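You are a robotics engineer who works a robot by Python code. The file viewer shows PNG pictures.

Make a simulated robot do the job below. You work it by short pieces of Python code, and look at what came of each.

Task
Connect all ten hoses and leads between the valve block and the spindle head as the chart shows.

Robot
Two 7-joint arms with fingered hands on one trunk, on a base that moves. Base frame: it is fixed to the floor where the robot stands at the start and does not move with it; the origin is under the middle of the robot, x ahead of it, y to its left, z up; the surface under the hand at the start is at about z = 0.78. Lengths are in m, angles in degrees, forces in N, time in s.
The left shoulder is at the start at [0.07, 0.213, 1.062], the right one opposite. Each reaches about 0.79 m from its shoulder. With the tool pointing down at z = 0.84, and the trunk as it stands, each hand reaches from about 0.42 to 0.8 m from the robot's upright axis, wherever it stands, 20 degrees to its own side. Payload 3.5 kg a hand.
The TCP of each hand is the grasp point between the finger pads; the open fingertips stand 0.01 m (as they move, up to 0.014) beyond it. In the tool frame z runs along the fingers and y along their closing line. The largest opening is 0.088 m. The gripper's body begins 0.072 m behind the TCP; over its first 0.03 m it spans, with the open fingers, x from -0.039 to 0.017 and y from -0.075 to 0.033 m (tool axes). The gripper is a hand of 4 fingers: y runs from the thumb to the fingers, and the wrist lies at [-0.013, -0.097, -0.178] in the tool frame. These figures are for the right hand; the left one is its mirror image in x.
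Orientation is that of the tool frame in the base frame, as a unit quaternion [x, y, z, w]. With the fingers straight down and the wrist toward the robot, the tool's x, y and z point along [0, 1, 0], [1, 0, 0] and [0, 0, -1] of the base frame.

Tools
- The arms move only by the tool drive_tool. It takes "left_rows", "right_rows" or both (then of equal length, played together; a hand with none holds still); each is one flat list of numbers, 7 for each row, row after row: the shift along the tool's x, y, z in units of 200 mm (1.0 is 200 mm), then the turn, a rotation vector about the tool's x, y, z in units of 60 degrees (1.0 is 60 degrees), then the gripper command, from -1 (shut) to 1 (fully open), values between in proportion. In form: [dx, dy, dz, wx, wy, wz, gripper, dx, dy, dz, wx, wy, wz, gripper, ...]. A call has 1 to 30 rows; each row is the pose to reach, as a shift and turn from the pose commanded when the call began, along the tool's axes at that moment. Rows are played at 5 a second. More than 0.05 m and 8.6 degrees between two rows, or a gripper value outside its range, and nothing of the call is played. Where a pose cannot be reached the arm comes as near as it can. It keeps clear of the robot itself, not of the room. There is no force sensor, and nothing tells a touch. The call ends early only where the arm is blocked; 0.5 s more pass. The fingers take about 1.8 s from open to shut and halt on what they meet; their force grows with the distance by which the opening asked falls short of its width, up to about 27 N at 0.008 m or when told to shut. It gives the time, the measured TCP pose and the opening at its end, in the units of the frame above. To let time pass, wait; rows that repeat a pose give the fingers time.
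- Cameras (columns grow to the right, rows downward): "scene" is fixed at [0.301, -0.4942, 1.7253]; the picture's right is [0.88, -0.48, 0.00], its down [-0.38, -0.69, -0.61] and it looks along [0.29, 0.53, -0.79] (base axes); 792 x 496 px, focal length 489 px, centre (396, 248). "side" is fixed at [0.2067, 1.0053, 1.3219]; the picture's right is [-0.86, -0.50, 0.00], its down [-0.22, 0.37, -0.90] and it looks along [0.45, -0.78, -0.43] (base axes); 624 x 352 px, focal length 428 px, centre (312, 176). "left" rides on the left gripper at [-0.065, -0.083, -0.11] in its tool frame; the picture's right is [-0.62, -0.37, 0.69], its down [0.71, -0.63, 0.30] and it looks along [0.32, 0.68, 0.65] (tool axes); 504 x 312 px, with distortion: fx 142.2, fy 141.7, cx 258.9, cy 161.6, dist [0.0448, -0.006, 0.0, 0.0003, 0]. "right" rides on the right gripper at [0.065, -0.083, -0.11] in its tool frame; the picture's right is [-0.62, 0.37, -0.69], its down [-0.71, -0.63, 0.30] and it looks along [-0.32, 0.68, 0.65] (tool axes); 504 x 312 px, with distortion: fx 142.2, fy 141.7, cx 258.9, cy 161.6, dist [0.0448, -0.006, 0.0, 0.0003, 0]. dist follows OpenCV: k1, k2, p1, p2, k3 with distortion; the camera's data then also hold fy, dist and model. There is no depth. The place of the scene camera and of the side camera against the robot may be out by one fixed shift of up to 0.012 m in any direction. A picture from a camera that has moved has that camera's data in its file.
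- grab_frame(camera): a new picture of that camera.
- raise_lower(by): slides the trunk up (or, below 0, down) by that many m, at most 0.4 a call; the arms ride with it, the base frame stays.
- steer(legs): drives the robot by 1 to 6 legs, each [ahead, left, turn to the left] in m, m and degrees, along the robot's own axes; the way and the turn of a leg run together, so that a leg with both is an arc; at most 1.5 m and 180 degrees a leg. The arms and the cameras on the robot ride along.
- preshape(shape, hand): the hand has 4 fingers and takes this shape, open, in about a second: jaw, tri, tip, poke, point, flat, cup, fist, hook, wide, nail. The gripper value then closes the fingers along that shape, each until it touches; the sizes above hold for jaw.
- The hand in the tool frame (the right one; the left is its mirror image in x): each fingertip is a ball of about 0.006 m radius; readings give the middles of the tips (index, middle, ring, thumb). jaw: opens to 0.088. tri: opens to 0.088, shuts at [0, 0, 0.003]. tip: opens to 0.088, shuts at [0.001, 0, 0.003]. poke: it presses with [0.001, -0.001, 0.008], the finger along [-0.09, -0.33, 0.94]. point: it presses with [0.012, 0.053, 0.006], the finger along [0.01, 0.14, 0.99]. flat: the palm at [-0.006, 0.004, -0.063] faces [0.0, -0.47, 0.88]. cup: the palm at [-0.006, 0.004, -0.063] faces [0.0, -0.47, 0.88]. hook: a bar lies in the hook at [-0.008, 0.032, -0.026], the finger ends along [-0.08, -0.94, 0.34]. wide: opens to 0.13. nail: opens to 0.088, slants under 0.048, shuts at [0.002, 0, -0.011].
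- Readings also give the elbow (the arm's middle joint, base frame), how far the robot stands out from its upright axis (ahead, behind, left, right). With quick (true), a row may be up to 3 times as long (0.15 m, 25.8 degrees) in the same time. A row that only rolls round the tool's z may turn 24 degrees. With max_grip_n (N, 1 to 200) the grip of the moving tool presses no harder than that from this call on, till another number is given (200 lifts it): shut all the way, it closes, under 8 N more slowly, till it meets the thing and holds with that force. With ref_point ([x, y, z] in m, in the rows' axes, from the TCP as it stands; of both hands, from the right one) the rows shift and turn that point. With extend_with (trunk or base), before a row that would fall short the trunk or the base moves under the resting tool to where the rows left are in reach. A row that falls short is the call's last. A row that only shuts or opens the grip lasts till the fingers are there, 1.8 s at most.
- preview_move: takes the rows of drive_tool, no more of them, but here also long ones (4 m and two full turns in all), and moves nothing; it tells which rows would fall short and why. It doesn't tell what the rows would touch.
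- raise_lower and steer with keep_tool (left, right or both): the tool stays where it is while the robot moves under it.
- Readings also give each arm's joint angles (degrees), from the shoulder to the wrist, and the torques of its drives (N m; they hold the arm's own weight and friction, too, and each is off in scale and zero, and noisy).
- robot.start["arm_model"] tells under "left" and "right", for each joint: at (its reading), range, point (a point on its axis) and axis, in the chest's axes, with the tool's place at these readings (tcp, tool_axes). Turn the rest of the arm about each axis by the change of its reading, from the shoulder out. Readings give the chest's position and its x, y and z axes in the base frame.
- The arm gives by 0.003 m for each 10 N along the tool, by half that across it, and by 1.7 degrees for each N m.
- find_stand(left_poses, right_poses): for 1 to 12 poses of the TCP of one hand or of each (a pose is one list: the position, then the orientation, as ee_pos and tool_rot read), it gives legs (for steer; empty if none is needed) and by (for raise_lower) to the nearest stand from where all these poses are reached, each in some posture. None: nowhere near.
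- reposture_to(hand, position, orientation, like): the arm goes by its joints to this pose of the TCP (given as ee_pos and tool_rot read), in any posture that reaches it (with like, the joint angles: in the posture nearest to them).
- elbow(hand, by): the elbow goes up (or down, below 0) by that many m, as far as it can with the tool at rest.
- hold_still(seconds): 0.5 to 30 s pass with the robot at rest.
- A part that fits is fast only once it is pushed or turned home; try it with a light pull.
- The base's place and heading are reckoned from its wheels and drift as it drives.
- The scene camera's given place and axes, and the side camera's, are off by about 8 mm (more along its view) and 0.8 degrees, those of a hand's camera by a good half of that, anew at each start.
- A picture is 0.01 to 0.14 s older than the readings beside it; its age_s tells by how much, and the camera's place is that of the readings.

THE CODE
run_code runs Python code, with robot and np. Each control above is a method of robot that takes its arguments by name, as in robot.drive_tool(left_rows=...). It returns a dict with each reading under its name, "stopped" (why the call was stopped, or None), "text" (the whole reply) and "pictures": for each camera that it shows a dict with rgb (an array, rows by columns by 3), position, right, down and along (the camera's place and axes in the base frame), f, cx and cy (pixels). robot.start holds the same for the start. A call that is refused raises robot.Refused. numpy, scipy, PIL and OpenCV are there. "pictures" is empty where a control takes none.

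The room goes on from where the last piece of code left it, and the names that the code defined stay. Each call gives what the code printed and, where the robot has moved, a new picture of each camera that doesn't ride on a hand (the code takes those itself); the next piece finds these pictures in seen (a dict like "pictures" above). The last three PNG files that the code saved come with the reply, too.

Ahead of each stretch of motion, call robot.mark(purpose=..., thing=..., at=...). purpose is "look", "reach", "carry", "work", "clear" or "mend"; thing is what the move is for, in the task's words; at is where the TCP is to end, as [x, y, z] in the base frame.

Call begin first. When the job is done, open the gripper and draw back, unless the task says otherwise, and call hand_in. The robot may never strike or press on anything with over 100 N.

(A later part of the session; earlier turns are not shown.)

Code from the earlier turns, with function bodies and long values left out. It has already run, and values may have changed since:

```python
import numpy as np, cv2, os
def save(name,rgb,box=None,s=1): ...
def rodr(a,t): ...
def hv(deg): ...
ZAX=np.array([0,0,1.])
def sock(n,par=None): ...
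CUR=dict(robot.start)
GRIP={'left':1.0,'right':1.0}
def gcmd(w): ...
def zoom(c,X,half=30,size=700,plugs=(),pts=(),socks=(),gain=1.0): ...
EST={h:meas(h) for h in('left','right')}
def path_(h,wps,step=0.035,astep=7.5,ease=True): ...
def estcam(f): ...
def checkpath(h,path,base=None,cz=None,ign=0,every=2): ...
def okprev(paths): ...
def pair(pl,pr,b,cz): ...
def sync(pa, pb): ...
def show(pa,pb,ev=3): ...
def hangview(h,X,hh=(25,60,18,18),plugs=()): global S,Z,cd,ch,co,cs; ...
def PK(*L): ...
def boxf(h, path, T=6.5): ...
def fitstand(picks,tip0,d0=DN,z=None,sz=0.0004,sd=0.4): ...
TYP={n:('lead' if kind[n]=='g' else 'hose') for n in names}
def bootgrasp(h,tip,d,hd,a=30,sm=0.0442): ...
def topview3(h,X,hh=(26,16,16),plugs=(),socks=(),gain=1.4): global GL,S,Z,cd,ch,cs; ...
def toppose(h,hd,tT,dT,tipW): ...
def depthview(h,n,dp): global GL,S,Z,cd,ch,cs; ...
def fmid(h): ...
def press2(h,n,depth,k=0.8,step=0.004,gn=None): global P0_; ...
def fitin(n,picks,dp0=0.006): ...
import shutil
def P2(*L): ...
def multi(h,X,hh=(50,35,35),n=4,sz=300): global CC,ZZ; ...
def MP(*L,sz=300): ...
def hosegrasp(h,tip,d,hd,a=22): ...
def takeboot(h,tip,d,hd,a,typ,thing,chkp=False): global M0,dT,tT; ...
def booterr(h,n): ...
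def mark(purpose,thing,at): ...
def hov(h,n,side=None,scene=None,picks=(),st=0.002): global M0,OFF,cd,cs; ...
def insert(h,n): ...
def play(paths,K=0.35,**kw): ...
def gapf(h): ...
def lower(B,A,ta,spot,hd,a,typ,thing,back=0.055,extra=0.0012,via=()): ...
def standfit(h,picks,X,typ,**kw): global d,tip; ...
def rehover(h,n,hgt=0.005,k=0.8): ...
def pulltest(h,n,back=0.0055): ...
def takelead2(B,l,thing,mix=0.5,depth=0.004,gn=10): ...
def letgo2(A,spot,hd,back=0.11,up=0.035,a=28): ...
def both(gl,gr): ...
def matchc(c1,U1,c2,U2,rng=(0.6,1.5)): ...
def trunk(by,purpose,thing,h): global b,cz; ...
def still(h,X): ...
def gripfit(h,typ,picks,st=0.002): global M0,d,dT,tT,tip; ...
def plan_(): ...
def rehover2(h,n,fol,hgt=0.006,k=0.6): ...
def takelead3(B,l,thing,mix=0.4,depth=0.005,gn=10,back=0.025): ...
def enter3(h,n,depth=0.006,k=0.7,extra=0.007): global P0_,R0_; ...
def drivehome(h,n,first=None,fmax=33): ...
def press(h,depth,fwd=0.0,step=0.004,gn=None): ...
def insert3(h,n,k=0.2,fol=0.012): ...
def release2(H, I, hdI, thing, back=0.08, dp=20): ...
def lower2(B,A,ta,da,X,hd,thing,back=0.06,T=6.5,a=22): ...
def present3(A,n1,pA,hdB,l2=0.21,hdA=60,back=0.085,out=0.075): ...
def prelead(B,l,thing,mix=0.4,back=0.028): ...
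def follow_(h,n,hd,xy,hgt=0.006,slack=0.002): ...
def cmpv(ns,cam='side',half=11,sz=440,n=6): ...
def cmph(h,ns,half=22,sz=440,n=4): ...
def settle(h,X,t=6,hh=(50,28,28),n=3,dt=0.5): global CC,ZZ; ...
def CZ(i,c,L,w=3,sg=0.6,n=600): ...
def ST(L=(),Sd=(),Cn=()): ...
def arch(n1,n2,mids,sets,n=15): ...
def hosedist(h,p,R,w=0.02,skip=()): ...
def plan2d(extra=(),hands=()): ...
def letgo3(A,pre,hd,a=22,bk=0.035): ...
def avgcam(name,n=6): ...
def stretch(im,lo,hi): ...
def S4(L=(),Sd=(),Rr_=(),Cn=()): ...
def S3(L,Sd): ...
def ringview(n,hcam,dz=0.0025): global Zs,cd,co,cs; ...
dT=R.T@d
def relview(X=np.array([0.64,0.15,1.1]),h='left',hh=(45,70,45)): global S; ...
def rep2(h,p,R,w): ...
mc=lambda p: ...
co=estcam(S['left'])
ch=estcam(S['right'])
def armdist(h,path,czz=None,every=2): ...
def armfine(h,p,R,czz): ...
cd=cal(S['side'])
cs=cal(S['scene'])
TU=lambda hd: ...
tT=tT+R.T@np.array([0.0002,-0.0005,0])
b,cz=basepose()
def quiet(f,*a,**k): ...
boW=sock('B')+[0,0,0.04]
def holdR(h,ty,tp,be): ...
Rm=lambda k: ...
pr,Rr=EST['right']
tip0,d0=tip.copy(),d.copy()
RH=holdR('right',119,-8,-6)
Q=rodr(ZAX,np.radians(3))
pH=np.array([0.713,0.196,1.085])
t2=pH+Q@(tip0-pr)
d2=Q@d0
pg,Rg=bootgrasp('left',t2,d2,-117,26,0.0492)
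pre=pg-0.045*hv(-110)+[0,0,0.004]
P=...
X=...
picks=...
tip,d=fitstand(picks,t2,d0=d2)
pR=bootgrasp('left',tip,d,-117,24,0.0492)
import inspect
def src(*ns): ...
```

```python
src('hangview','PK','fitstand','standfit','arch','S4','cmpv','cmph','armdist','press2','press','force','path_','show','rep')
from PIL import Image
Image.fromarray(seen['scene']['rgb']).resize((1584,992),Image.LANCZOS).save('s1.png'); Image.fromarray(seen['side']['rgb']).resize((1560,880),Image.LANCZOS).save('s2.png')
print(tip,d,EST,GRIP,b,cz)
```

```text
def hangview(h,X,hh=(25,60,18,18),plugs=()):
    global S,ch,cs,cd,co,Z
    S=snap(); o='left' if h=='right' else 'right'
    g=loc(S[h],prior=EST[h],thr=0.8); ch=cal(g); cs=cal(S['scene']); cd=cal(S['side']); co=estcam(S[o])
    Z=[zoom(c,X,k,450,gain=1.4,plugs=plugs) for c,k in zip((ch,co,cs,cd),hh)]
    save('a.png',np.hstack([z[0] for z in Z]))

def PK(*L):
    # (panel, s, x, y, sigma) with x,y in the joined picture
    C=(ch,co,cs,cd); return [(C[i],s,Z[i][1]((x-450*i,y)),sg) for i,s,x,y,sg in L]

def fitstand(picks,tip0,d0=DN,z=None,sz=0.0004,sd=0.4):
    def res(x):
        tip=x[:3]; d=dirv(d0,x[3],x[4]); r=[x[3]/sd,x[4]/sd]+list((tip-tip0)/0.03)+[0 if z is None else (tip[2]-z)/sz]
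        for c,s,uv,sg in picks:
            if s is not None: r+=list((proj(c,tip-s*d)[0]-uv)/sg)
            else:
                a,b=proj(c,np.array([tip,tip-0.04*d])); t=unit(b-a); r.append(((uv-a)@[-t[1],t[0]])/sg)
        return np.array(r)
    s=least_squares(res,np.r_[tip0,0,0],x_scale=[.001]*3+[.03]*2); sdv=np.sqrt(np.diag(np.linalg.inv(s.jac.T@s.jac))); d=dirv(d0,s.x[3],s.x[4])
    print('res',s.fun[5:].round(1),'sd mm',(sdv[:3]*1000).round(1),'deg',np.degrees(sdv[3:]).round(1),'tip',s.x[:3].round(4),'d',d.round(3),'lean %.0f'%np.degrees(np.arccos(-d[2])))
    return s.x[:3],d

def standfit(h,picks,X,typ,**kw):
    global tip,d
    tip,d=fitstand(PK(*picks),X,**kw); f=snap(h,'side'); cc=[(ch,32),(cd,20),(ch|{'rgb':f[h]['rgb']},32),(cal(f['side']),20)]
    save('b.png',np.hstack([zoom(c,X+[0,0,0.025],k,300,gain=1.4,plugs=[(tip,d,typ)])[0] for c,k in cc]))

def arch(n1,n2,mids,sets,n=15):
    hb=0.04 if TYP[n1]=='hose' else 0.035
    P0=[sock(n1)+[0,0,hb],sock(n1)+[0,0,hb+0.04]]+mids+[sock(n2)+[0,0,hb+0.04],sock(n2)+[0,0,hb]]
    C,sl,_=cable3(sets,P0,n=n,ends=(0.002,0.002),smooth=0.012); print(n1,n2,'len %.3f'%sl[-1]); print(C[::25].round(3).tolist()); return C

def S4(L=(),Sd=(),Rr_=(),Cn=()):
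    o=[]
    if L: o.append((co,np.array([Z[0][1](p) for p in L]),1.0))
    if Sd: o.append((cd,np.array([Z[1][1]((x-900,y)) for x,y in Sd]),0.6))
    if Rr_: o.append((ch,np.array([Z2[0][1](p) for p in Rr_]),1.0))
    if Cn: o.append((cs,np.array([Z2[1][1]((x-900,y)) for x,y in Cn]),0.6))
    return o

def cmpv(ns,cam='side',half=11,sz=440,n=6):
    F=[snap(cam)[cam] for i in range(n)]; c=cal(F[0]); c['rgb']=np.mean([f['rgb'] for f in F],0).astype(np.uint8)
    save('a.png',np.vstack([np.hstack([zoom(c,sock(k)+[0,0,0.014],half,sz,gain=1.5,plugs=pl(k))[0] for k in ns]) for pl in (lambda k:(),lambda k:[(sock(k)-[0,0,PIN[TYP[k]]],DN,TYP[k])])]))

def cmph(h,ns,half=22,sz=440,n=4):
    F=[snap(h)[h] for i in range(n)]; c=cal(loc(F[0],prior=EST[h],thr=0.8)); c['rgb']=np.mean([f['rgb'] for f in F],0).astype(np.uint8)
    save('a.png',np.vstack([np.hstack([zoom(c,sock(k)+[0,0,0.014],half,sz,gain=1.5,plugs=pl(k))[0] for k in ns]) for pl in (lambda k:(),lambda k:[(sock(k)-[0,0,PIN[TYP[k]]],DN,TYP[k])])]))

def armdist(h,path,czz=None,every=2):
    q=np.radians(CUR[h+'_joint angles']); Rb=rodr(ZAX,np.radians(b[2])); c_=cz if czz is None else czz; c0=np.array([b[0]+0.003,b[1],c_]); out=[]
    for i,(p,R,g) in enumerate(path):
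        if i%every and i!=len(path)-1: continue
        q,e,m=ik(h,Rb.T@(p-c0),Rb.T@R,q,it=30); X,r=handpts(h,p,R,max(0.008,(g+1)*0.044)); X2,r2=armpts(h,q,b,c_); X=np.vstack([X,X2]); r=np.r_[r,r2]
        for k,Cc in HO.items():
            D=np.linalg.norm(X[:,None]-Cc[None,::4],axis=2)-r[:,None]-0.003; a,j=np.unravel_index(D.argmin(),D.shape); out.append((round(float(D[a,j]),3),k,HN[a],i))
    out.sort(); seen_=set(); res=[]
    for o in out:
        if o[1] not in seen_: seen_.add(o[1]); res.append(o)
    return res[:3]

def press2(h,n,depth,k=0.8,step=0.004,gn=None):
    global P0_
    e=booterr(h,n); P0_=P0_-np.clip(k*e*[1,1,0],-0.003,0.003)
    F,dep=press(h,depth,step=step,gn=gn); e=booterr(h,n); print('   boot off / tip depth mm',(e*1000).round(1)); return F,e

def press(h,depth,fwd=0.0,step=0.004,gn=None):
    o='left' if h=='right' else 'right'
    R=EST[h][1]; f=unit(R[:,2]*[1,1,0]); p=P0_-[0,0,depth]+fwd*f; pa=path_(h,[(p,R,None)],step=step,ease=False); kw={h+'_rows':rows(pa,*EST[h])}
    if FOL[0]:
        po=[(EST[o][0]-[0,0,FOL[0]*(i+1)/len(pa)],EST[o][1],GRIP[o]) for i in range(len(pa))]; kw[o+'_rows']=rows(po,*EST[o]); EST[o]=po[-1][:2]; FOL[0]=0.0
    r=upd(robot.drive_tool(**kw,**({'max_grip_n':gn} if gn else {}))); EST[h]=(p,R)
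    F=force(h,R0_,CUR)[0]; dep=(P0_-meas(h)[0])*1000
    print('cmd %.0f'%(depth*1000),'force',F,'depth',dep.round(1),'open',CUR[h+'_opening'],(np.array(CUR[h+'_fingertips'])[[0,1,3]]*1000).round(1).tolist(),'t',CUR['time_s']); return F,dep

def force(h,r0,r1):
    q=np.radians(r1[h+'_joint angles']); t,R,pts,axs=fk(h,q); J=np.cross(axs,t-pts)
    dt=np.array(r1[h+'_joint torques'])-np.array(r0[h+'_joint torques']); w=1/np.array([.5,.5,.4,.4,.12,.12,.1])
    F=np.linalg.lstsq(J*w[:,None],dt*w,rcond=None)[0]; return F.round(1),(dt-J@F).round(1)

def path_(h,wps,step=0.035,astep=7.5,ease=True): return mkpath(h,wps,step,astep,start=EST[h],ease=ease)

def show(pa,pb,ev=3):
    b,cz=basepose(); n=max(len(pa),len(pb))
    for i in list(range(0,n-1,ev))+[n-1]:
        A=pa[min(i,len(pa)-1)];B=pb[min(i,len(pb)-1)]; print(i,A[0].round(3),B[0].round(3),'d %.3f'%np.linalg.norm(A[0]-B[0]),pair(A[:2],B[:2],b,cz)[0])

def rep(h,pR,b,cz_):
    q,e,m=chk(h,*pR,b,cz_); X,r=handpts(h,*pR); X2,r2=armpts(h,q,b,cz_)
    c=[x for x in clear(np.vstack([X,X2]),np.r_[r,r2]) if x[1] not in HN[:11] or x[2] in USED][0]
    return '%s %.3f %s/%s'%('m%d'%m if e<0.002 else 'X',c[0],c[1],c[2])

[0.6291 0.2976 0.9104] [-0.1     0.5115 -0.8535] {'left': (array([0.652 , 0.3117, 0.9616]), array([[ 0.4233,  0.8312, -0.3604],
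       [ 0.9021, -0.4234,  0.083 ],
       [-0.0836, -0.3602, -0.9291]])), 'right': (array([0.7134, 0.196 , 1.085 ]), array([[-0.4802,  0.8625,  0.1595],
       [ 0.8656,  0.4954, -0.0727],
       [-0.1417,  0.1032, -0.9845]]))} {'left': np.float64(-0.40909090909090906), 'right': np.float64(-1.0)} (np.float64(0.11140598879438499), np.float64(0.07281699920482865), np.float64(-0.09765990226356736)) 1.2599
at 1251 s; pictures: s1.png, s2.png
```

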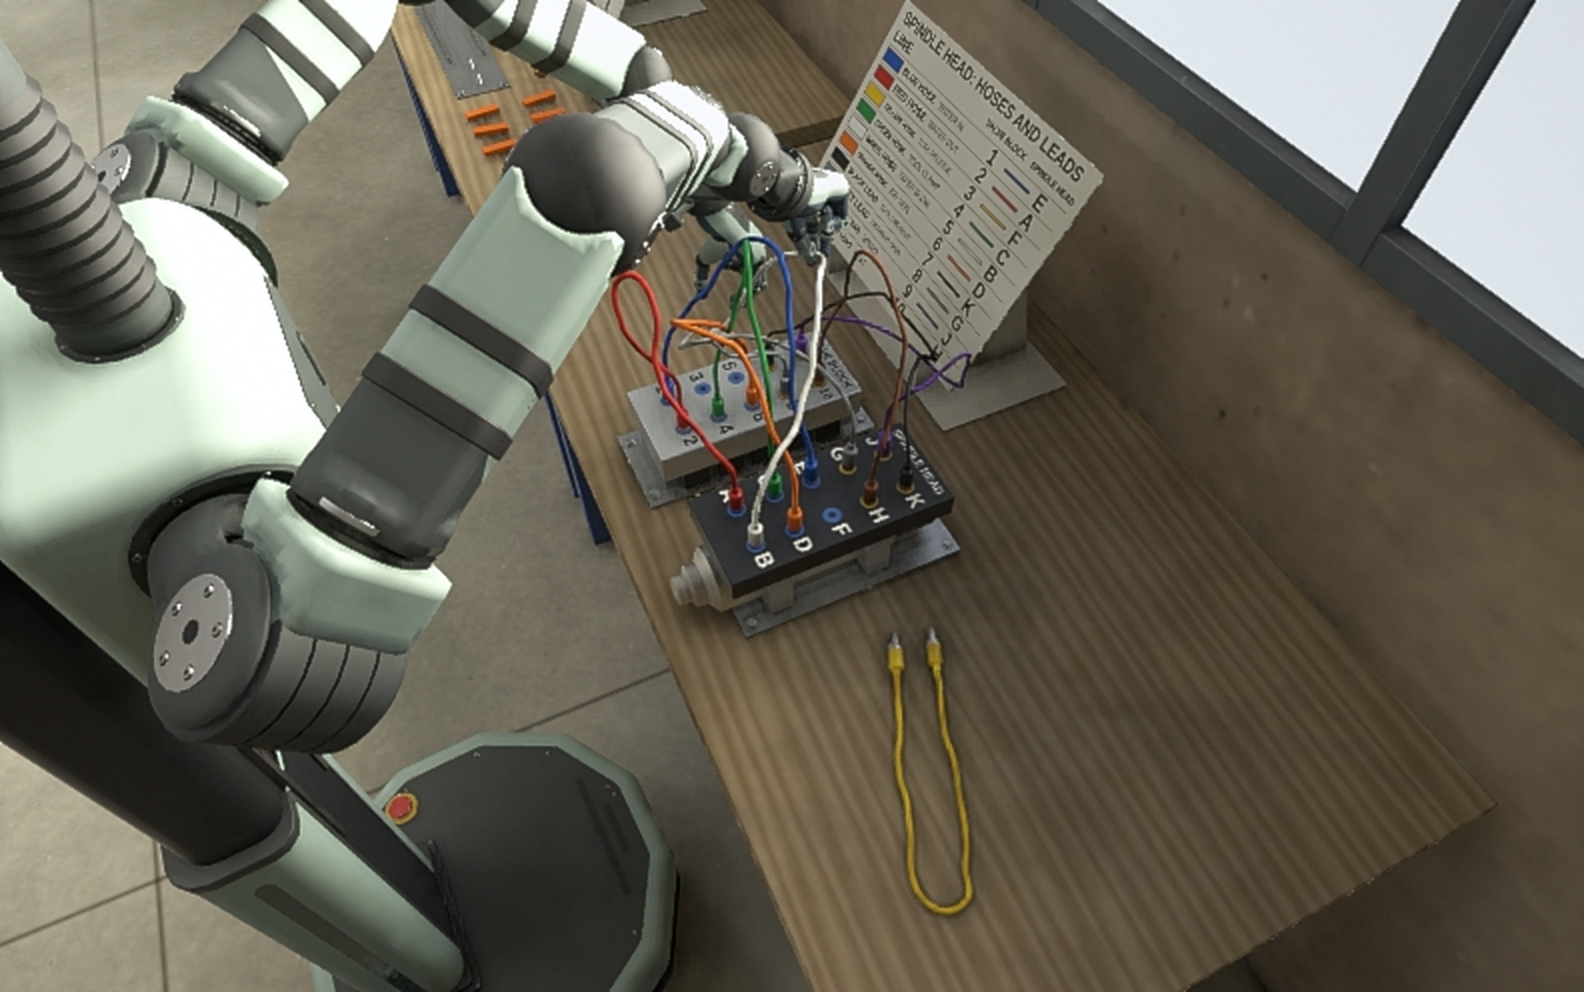

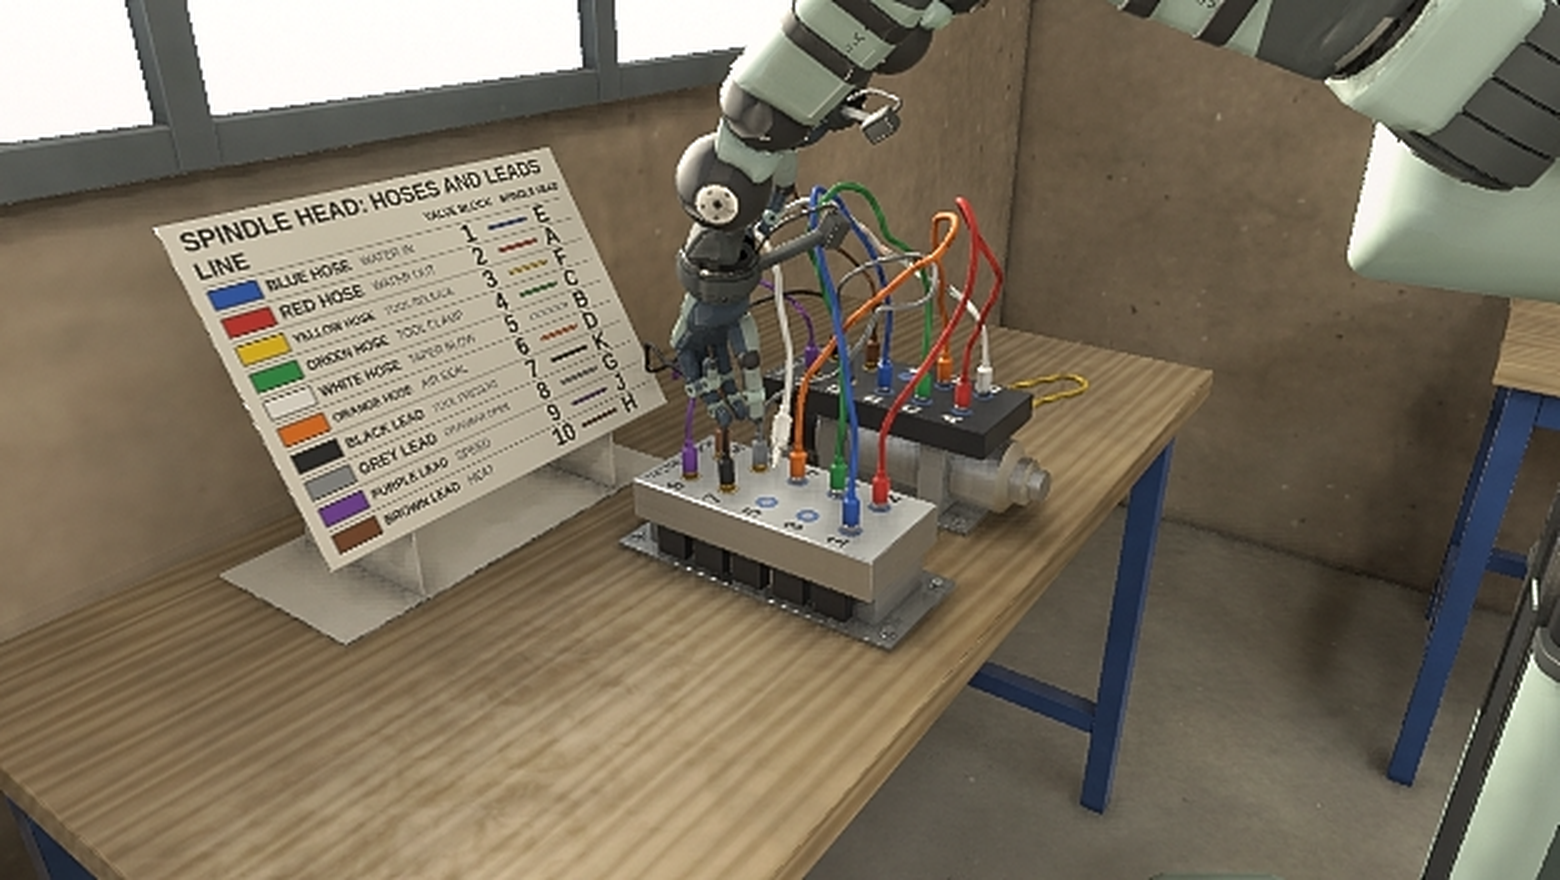

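```python
for hd_,a_ in ((-117,25),(-117,22),(-112,25),(-122,25)):
    pg,Rg=bootgrasp('left',tip,d,hd_,a_,0.0492)
    print(hd_,a_,pg.round(3),pair((pg,Rg),EST['right'],b,cz)[0],hosedist('left',pg,Rg,0.02)[:2],rep2('left',pg,Rg,0.02))
    tT_=Rg.T@(tip-pg); dT_=Rg.T@d
    for h2 in (-105,-110,-115):
        pH_,RH_=toppose('left',h2,tT_,dT_,sock('5')+[0,0,0.005])
        print('    ',h2,pH_.round(3),pair((pH_,RH_),(np.array([0.70,0.211,1.061]),holdR('right',128,-8,-6)),b,cz)[0],hosedist('left',pH_,RH_,0.01)[:2],rep2('left',pH_-[0,0,0.02],RH_,0.01))
hangview('left',tip-0.025*d,plugs=[(tip,d,'hose')])
```

```text
-117 25 [0.635 0.27  0.958] L m50 e0.000 R m11 e0.000 gap 0.025 j5/cam [(0.018, 'orange', 'idx1'), (0.019, 'blue', 'th3')] [(0.047, 'idx', '6'), (0.051, 'idx1', '6'), (0.054, 'mid', '7')]
     -105 [0.65  0.277 0.92 ] L m51 e0.000 R m13 e0.000 gap 0.086 cam/cam [(0.032, 'orange', 'idx'), (0.037, 'grey', 'idx1')] [(0.011, 'idx1', '7'), (0.021, 'idx2', '7'), (0.021, 'mid', '7')]
     -110 [0.65  0.277 0.92 ] L m54 e0.000 R m13 e0.000 gap 0.084 knI/idx [(0.031, 'orange', 'idx'), (0.034, 'grey', 'idx1')] [(0.012, 'idx1', '7'), (0.02, 'ringA', '7'), (0.021, 'mid', '7')]
     -115 [0.65  0.277 0.92 ] L m57 e0.000 R m13 e0.000 gap 0.083 knI/idx [(0.031, 'orange', 'idx'), (0.032, 'grey', 'idx1')] [(0.014, 'idx1', '7'), (0.017, 'ringA', '7'), (0.02, 'mid', '7')]
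-117 22 [0.635 0.27  0.958] L m48 e0.000 R m11 e0.000 gap 0.017 j5/cam [(0.014, 'blue', 'flange'), (0.017, 'orange', 'idx1')] [(0.047, 'idx', '6'), (0.05, 'idx1', '6'), (0.054, 'mid', '7')]
     -105 [0.65  0.277 0.92 ] L m49 e0.000 R m13 e0.000 gap 0.082 cam/cam [(0.032, 'orange', 'idx'), (0.035, 'blue', 'cam')] [(0.011, 'idx1', '7'), (0.021, 'idx2', '7'), (0.021, 'mid', '7')]
     -110 [0.65  0.277 0.92 ] L m52 e0.000 R m13 e0.000 gap 0.083 knI/idx [(0.031, 'orange', 'idx'), (0.033, 'grey', 'idx1')] [(0.012, 'idx1', '7'), (0.02, 'ringA', '7'), (0.021, 'mid', '7')]
     -115 [0.65  0.277 0.92 ] L m55 e0.000 R m13 e0.000 gap 0.081 knI/idx [(0.031, 'grey', 'idx1'), (0.031, 'orange', 'idx')] [(0.014, 'idx1', '7'), (0.017, 'ringA', '7'), (0.02, 'mid', '7')]
-112 25 [0.635 0.27  0.958] L m49 e0.000 R m11 e0.000 gap 0.020 wrist/cam [(0.016, 'blue', 'th3'), (0.021, 'orange', 'idx1')] [(0.048, 'idx', '6'), (0.053, 'idx1', '6'), (0.054, 'mid', '7')]
     -105 [0.65  0.277 0.92 ] L m51 e0.000 R m13 e0.000 gap 0.086 cam/cam [(0.032, 'orange', 'idx'), (0.037, 'grey', 'idx1')] [(0.011, 'idx1', '7'), (0.021, 'idx2', '7'), (0.021, 'mid', '7')]
     -110 [0.65  0.277 0.92 ] L m54 e0.000 R m13 e0.000 gap 0.084 knI/idx [(0.031, 'orange', 'idx'), (0.034, 'grey', 'idx1')] [(0.012, 'idx1', '7'), (0.02, 'ringA', '7'), (0.021, 'mid', '7')]
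     -115 [0.65  0.277 0.92 ] L m57 e0.000 R m13 e0.000 gap 0.083 knI/idx [(0.031, 'orange', 'idx'), (0.032, 'grey', 'idx1')] [(0.014, 'idx1', '7'), (0.017, 'ringA', '7'), (0.02, 'mid', '7')]
-122 25 [0.635 0.27  0.958] L m48 e0.000 R m11 e0.000 gap 0.026 j5/cam [(0.015, 'orange', 'idx1'), (0.022, 'grey', 'idx1')] [(0.046, 'idx', '6'), (0.049, 'idx1', '6'), (0.054, 'mid', '7')]
     -105 [0.65  0.277 0.92 ] L m51 e0.000 R m13 e0.000 gap 0.086 cam/cam [(0.032, 'orange', 'idx'), (0.037, 'grey', 'idx1')] [(0.011, 'idx1', '7'), (0.021, 'idx2', '7'), (0.021, 'mid', '7')]
     -110 [0.65  0.277 0.92 ] L m54 e0.000 R m13 e0.000 gap 0.084 knI/idx [(0.031, 'orange', 'idx'), (0.034, 'grey', 'idx1')] [(0.012, 'idx1', '7'), (0.02, 'ringA', '7'), (0.021, 'mid', '7')]
     -115 [0.65  0.277 0.92 ] L m57 e0.000 R m13 e0.000 gap 0.083 knI/idx [(0.031, 'orange', 'idx'), (0.032, 'grey', 'idx1')] [(0.014, 'idx1', '7'), (0.017, 'ringA', '7'), (0.02, 'mid', '7')]
loc left ['3'] shift mm [ 0.2 -0.7  0. ] deg [-0.02 -0.01 -0.  ] rms px 0.03
at 1251 s; pictures: a.png
```

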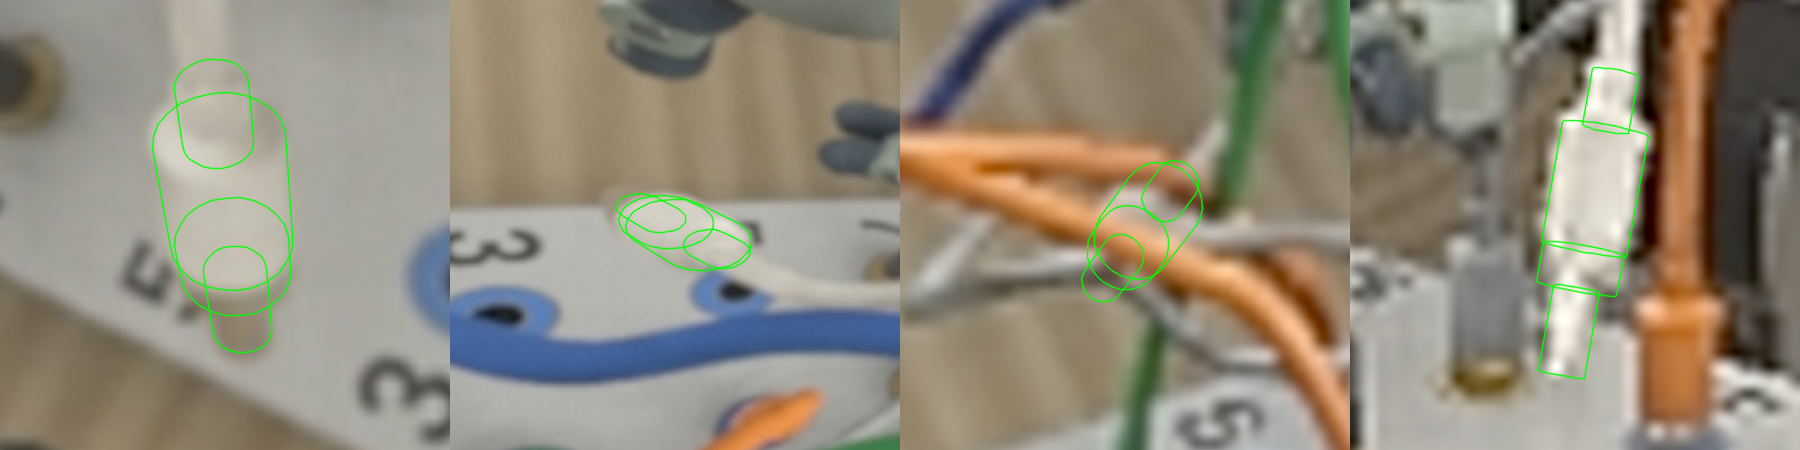

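```python
takeboot('left',tip,d,-117,25,'hose','white hose plug')
```

```text
left at [0.6356 0.2706 0.9576] err mm [ 0.4  0.2 -0.2] deg [0.2 0.2 0.2] open 0.0205 q [120  22  26  93  24 -14 -45] t 1252.2
left open 0.0041 tips [[-0.0073, 0.0082, 0.0035], [-0.0004, -0.0078, 0.0027]] t 1253.7
[[-0.0073, 0.0082, 0.0035], [0.0066, 0.0079, 0.0029], [0.0212, -0.0066, -0.0501], [-0.0004, -0.0078, 0.0027]]
no sockets seen
at 1254 s; pictures: scene, side, a.png
```

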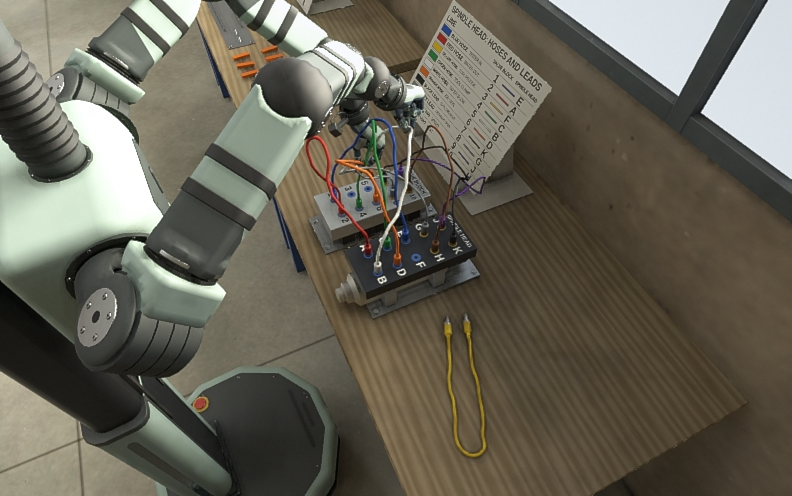

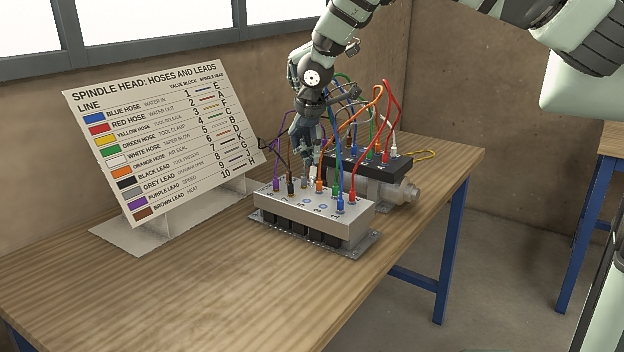

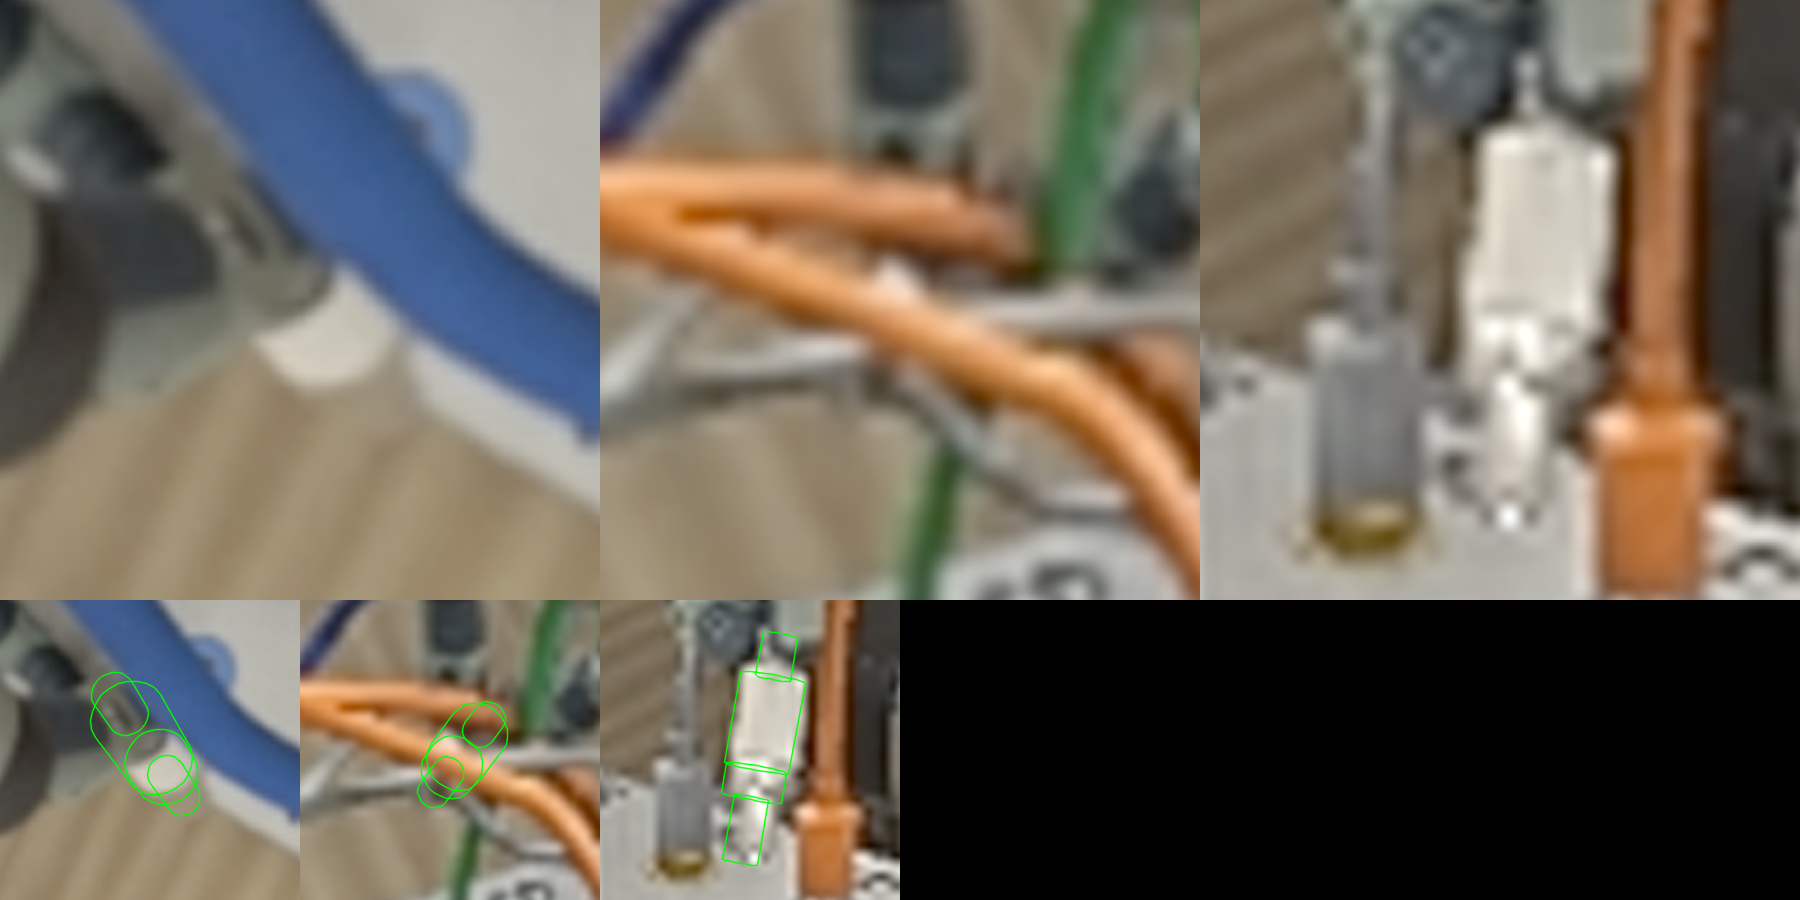

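```python
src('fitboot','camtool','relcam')
co=estcam(avgcam('right')); Zo=zoom(co,tip-0.025*d,22,600,gain=1.3); 
save('b.png',np.hstack([Zo[0],zoom(co,tip-0.025*d,22,600,gain=1.3,plugs=[(tip,d,'hose')])[0],zoom(co,tip-0.025*d,100,600,gain=1.3)[0]]))
```

```text
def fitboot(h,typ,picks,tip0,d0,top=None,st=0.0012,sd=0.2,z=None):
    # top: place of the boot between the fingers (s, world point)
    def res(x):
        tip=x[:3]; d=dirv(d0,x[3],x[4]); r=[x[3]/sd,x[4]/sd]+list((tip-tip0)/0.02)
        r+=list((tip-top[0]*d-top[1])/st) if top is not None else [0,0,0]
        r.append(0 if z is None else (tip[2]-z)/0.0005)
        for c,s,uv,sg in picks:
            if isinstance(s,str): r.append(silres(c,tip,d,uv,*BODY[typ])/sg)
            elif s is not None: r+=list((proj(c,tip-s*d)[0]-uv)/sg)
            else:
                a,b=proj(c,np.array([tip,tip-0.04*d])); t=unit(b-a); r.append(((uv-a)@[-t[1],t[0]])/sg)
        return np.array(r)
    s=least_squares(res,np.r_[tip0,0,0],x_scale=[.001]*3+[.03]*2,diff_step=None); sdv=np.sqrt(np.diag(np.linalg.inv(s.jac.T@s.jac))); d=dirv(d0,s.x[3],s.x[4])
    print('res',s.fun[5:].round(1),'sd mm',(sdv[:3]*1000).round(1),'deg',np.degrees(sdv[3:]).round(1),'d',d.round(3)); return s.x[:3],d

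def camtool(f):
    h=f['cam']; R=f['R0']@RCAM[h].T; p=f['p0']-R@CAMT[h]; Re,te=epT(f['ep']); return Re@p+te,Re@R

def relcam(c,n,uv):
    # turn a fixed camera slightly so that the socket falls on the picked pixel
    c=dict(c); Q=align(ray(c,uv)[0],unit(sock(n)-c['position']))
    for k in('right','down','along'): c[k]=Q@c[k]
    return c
at 1254 s; pictures: b.png
```

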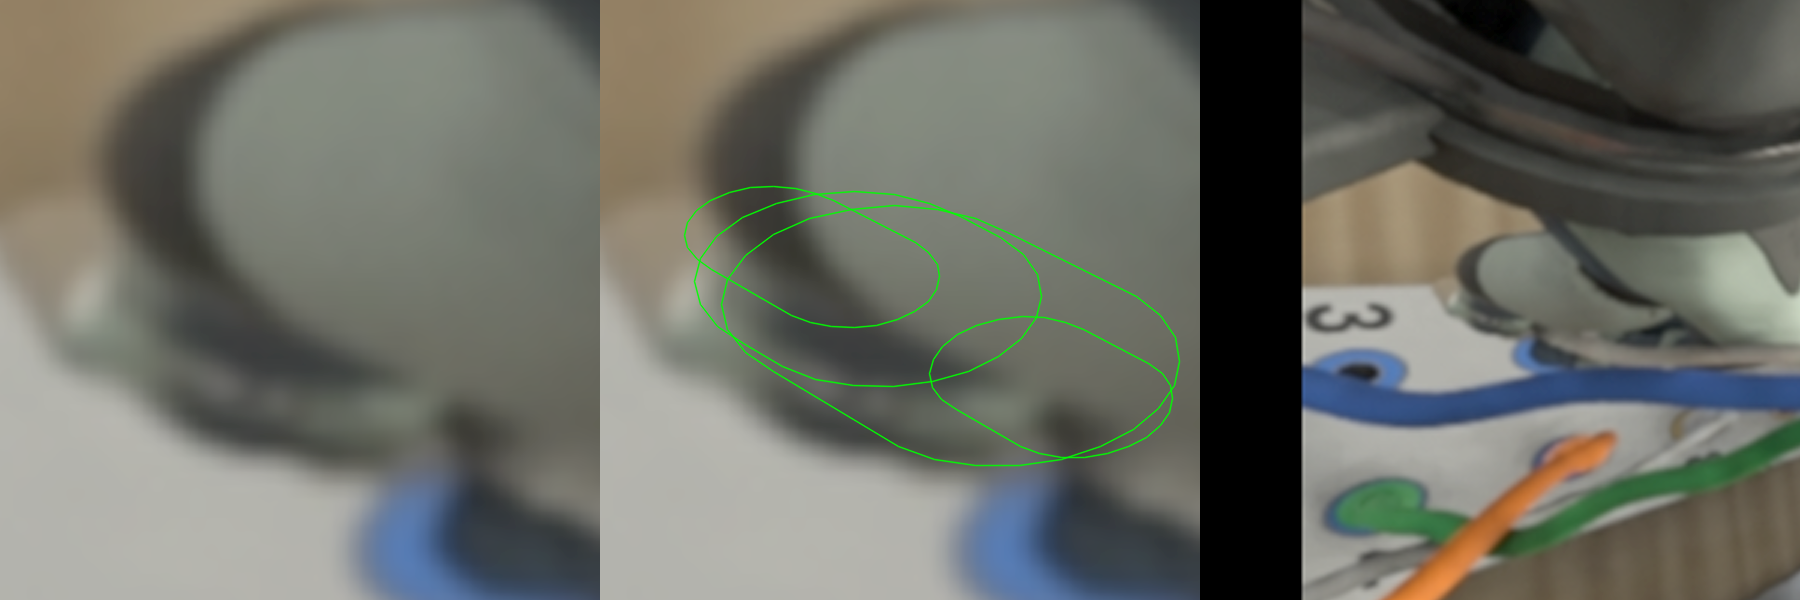

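```python
gripfit('left','hose',[(0,0.022,330,316,0.8),(2,0.0,1511,508,0.6),(2,'s',1480,170,0.4),(2,'s',1466,310,0.4),(2,'s',1617,175,0.4),(2,'s',1604,320,0.4)])
print(tip,d)
save('a.png',np.hstack([zoom(c,tip-0.025*d,k,450,gain=1.4,plugs=[(tip,d,'hose')])[0] for c,k in zip((ch,cs,cd),(26,16,16))]))
L_=np.linalg.norm(EST['right'][0]-(tip-0.053*d)); print('chord',L_,'boW',boW,np.linalg.norm(EST['right'][0]-boW))
for q in ([0.70,0.211,1.061],[0.705,0.208,1.062],[0.695,0.215,1.062]):
    q=np.array(q); Rq=holdR('right',128,-8,-6); bt=sock('5')+[0,0,0.058]
    print(q,'chord %.3f'%np.linalg.norm(q-bt),'toB %.3f'%np.linalg.norm(q-boW),hosedist('right',q,Rq,0.008)[:4])
print(hosedist('right',*EST['right'],0.008)[:4])
```

```text
res [ 0.2 -0.3  0.5  0.  -0.2  0.   0.1  0.5  0.6  0.4  0.2  0.6] sd mm [1.3 1.6 1.5] deg [3.  3.1] d [-0.171  0.5   -0.849]
tipT [19.  -2.7 49.8] [ 0.38 -0.06  0.92]
[0.6257 0.2959 0.9119] [-0.1711  0.4998 -0.8491]
chord 0.16731016933509593 boW [0.5433 0.0229 0.9364] 0.28454692041301527
[0.7   0.211 1.061] chord 0.165 toB 0.275 [(-0.007, 'blue', 'th3'), (0.01, 'green', 'th3'), (0.035, 'brown', 'ringA'), (0.038, 'red', 'cam')]
[0.705 0.208 1.062] chord 0.168 toB 0.276 [(-0.003, 'blue', 'th3'), (0.015, 'green', 'th3'), (0.031, 'brown', 'ringA'), (0.041, 'red', 'cam')]
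[0.695 0.215 1.062] chord 0.162 toB 0.275 [(-0.011, 'blue', 'th3'), (0.003, 'green', 'th3'), (0.037, 'red', 'cam'), (0.041, 'brown', 'ringA')]
[(0.006, 'blue', 'th3'), (0.021, 'brown', 'mid'), (0.026, 'green', 'th3'), (0.065, 'red', 'cam')]
at 1254 s; pictures: a.png
```

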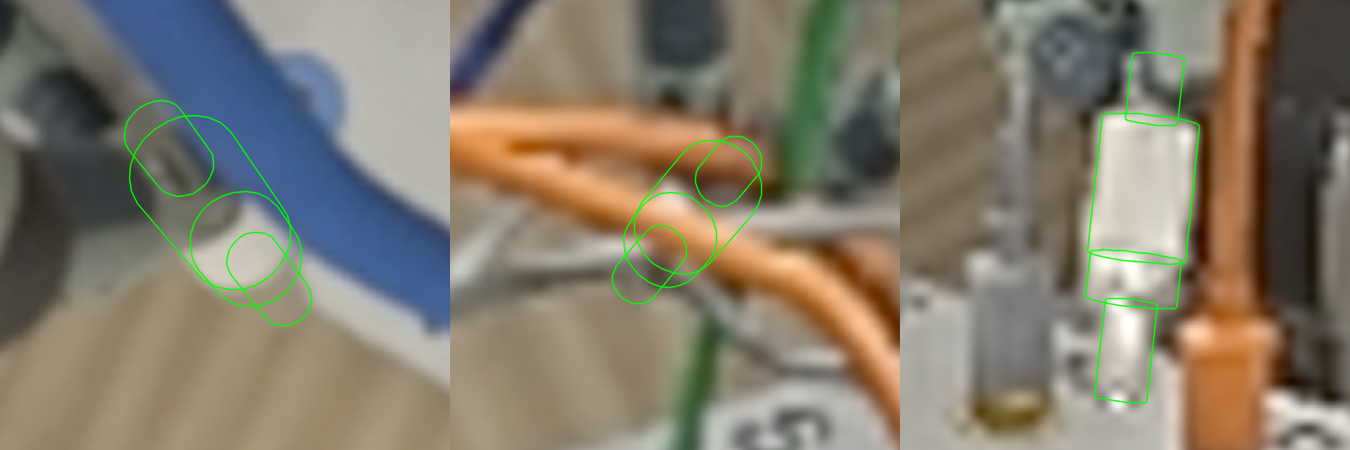

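```python
bt=sock('5')+[0,0,0.058]
pH_,RH_=toppose('left',-112,tT,dT,sock('5')+[0,0,0.005])
for xy in ([0.705,0.208],[0.712,0.212],[0.715,0.218],[0.718,0.225],[0.71,0.22]):
  for ty in (119,128,135):
    q=np.r_[xy,0]; q[2]=bt[2]+np.sqrt(0.167**2-np.sum((q-bt)[:2]**2)); Rq=holdR('right',ty,-8,-6)
    print(q.round(3),ty,'hz %.3f'%np.linalg.norm((q-bt)[:2]),'dir %.0f'%np.degrees(np.arctan2(*(bt-q)[[1,0]])),'toB %.3f'%np.linalg.norm(q-boW),pair((pH_,RH_),(q,Rq),b,cz)[0],hosedist('right',q,Rq,0.008)[:3])
```

```text
[0.705 0.208 1.061] 119 hz 0.088 dir 129 toB 0.275 L m53 e0.000 R m10 e0.000 gap 0.088 cam/cam [(-0.004, 'blue', 'th3'), (0.01, 'green', 'th3'), (0.027, 'brown', 'ringA')]
[0.705 0.208 1.061] 128 hz 0.088 dir 129 toB 0.275 L m53 e0.000 R m13 e0.000 gap 0.088 knI/idx [(-0.003, 'blue', 'th3'), (0.015, 'green', 'th3'), (0.03, 'brown', 'ringA')]
[0.705 0.208 1.061] 135 hz 0.088 dir 129 toB 0.275 L m53 e0.000 R m15 e0.000 gap 0.086 knI/idx [(-0.001, 'blue', 'th3'), (0.02, 'green', 'palm2'), (0.031, 'brown', 'ringB')]
[0.712 0.212 1.06 ] 119 hz 0.089 dir 134 toB 0.282 L m53 e0.000 R m8 e0.000 gap 0.087 cam/cam [(0.004, 'blue', 'th3'), (0.015, 'green', 'th3'), (0.028, 'brown', 'ringA')]
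[0.712 0.212 1.06 ] 128 hz 0.089 dir 134 toB 0.282 L m53 e0.000 R m12 e0.000 gap 0.088 knI/idx [(0.005, 'blue', 'th3'), (0.02, 'green', 'th3'), (0.028, 'brown', 'ringB')]
[0.712 0.212 1.06 ] 135 hz 0.089 dir 134 toB 0.282 L m53 e0.000 R m13 e0.000 gap 0.087 knI/idx [(0.006, 'blue', 'th3'), (0.024, 'green', 'th3'), (0.028, 'brown', 'ringB')]
[0.715 0.218 1.061] 119 hz 0.087 dir 138 toB 0.288 L m53 e0.000 R m7 e0.000 gap 0.086 cam/cam [(0.008, 'blue', 'th3'), (0.016, 'green', 'th3'), (0.031, 'brown', 'ringB')]
[0.715 0.218 1.061] 128 hz 0.087 dir 138 toB 0.288 L m53 e0.000 R m10 e0.000 gap 0.088 knI/idx [(0.008, 'blue', 'th3'), (0.02, 'green', 'th3'), (0.031, 'brown', 'ringB')]
[0.715 0.218 1.061] 135 hz 0.087 dir 138 toB 0.288 L m53 e0.000 R m12 e0.000 gap 0.086 knI/idx [(0.01, 'blue', 'th3'), (0.024, 'green', 'th3'), (0.03, 'brown', 'ringB')]
[0.718 0.225 1.062] 119 hz 0.085 dir 143 toB 0.295 L m53 e0.000 R m5 e0.000 gap 0.084 cam/cam [(0.013, 'blue', 'th3'), (0.018, 'green', 'th3'), (0.035, 'brown', 'ringB')]
[0.718 0.225 1.062] 128 hz 0.085 dir 143 toB 0.295 L m53 e0.000 R m8 e0.000 gap 0.087 knI/idx [(0.013, 'blue', 'th3'), (0.021, 'green', 'th3'), (0.035, 'brown', 'ringB')]
[0.718 0.225 1.062] 135 hz 0.085 dir 143 toB 0.295 L m53 e0.000 R m10 e0.000 gap 0.085 knI/idx [(0.014, 'blue', 'th3'), (0.024, 'green', 'th3'), (0.035, 'brown', 'ringB')]
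[0.71  0.22  1.064] 119 hz 0.082 dir 137 toB 0.288 L m53 e0.000 R m7 e0.000 gap 0.086 cam/cam [(0.003, 'blue', 'th3'), (0.012, 'green', 'th3'), (0.037, 'brown', 'ringA')]
[0.71  0.22  1.064] 128 hz 0.082 dir 137 toB 0.288 L m53 e0.000 R m10 e0.000 gap 0.086 knI/idx [(0.003, 'blue', 'th3'), (0.015, 'green', 'th3'), (0.036, 'brown', 'ringB')]
[0.71  0.22  1.064] 135 hz 0.082 dir 137 toB 0.288 L m53 e0.000 R m12 e0.000 gap 0.085 knI/idx [(0.005, 'blue', 'th3'), (0.019, 'green', 'th3'), (0.036, 'brown', 'ringB')]
at 1254 s; pictures: none, as the robot has not moved
```

```python
h='left'; n='5'; q=np.array([0.712,0.212,1.0595]); Rq=holdR('right',132,-8,-6)
pH_,RH_=toppose('left',-112,tT,dT,sock('5')+[0,0,0.006])
P={'left':path_('left',[(pH_,RH_,None)],step=0.011,astep=4.5),'right':path_('right',[(q,Rq,None)],step=0.011,astep=4.5)}; P['left'],P['right']=sync(P['left'],P['right'])
for i in range(0,len(P['left'])):
    p,R,_=P['left'][i]; t_=p+R@tT; print(i,t_.round(3),'chord %.3f'%np.linalg.norm(P['right'][i][0]-(t_-0.053*R@dT)),pair(P['left'][i][:2],P['right'][i][:2],b,cz)[0],hosedist('left',p,R,0.008)[:2])
ok=okprev(P); print(ok)
if ok:
    mark('carry','white hose plug to socket 5',pH_); play(P)
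    p,R=EST[h]; topview3(h,sock(n)+[0,0,0.016],hh=(22,14,14),plugs=[(p+R@tT,R@dT,TYP[n])],socks=[n]); print(CUR[h+'_fingertips'])
```

```text
0 [0.627 0.295 0.909] chord 0.167 L m51 e0.000 R m11 e0.000 gap 0.032 j5/cam [(0.018, 'orange', 'idx1'), (0.021, 'blue', 'th3')]
1 [0.629 0.293 0.903] chord 0.167 L m51 e0.000 R m11 e0.000 gap 0.045 wrist/cam [(0.02, 'orange', 'idx1'), (0.024, 'blue', 'th3')]
2 [0.632 0.29  0.897] chord 0.167 L m51 e0.000 R m12 e0.000 gap 0.052 cam/cam [(0.022, 'orange', 'idx1'), (0.027, 'blue', 'th3')]
3 [0.635 0.288 0.89 ] chord 0.167 L m50 e0.000 R m12 e0.000 gap 0.060 cam/cam [(0.024, 'orange', 'idx1'), (0.029, 'grey', 'idx1')]
4 [0.639 0.285 0.884] chord 0.166 L m50 e0.000 R m12 e0.000 gap 0.068 cam/cam [(0.027, 'orange', 'idx'), (0.03, 'grey', 'idx1')]
5 [0.642 0.282 0.878] chord 0.165 L m51 e0.000 R m12 e0.000 gap 0.078 cam/cam [(0.028, 'orange', 'idx'), (0.031, 'grey', 'idx1')]
6 [0.646 0.279 0.873] chord 0.166 L m51 e0.000 R m13 e0.000 gap 0.083 knI/idx [(0.03, 'orange', 'idx'), (0.032, 'grey', 'idx1')]
7 [0.648 0.277 0.869] chord 0.166 L m52 e0.000 R m13 e0.000 gap 0.086 knI/idx [(0.031, 'orange', 'idx'), (0.033, 'grey', 'idx1')]
8 [0.65  0.276 0.866] chord 0.166 L m52 e0.000 R m13 e0.000 gap 0.087 knI/idx [(0.031, 'orange', 'idx'), (0.034, 'grey', 'idx1')]
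True
left at [0.6497 0.2772 0.9198] err mm [-0.4 -0.3  0. ] deg [ 0.1  0.1 -0.3] open 0.0016 q [105  45  29  92  -6  -8 -53] t 1256.0
right at [0.7117 0.2119 1.0587] err mm [-0.3 -0.1 -0.8] deg [ 0.1 -0.1 -0.1] open 0.0 q [119 -17  40  68  20  -6 -32] t 1256.0
loc left ['3'] shift mm [0.5 0.3 0.1] deg [ 0.01 -0.01  0.  ] rms px 0.02
[[-0.0071, 0.0079, 0.0038], [0.0066, 0.0079, 0.0029], [0.0211, -0.0044, -0.0496], [-0.0003, -0.0068, 0.0039]]
at 1256 s; pictures: scene, side, a.png
```

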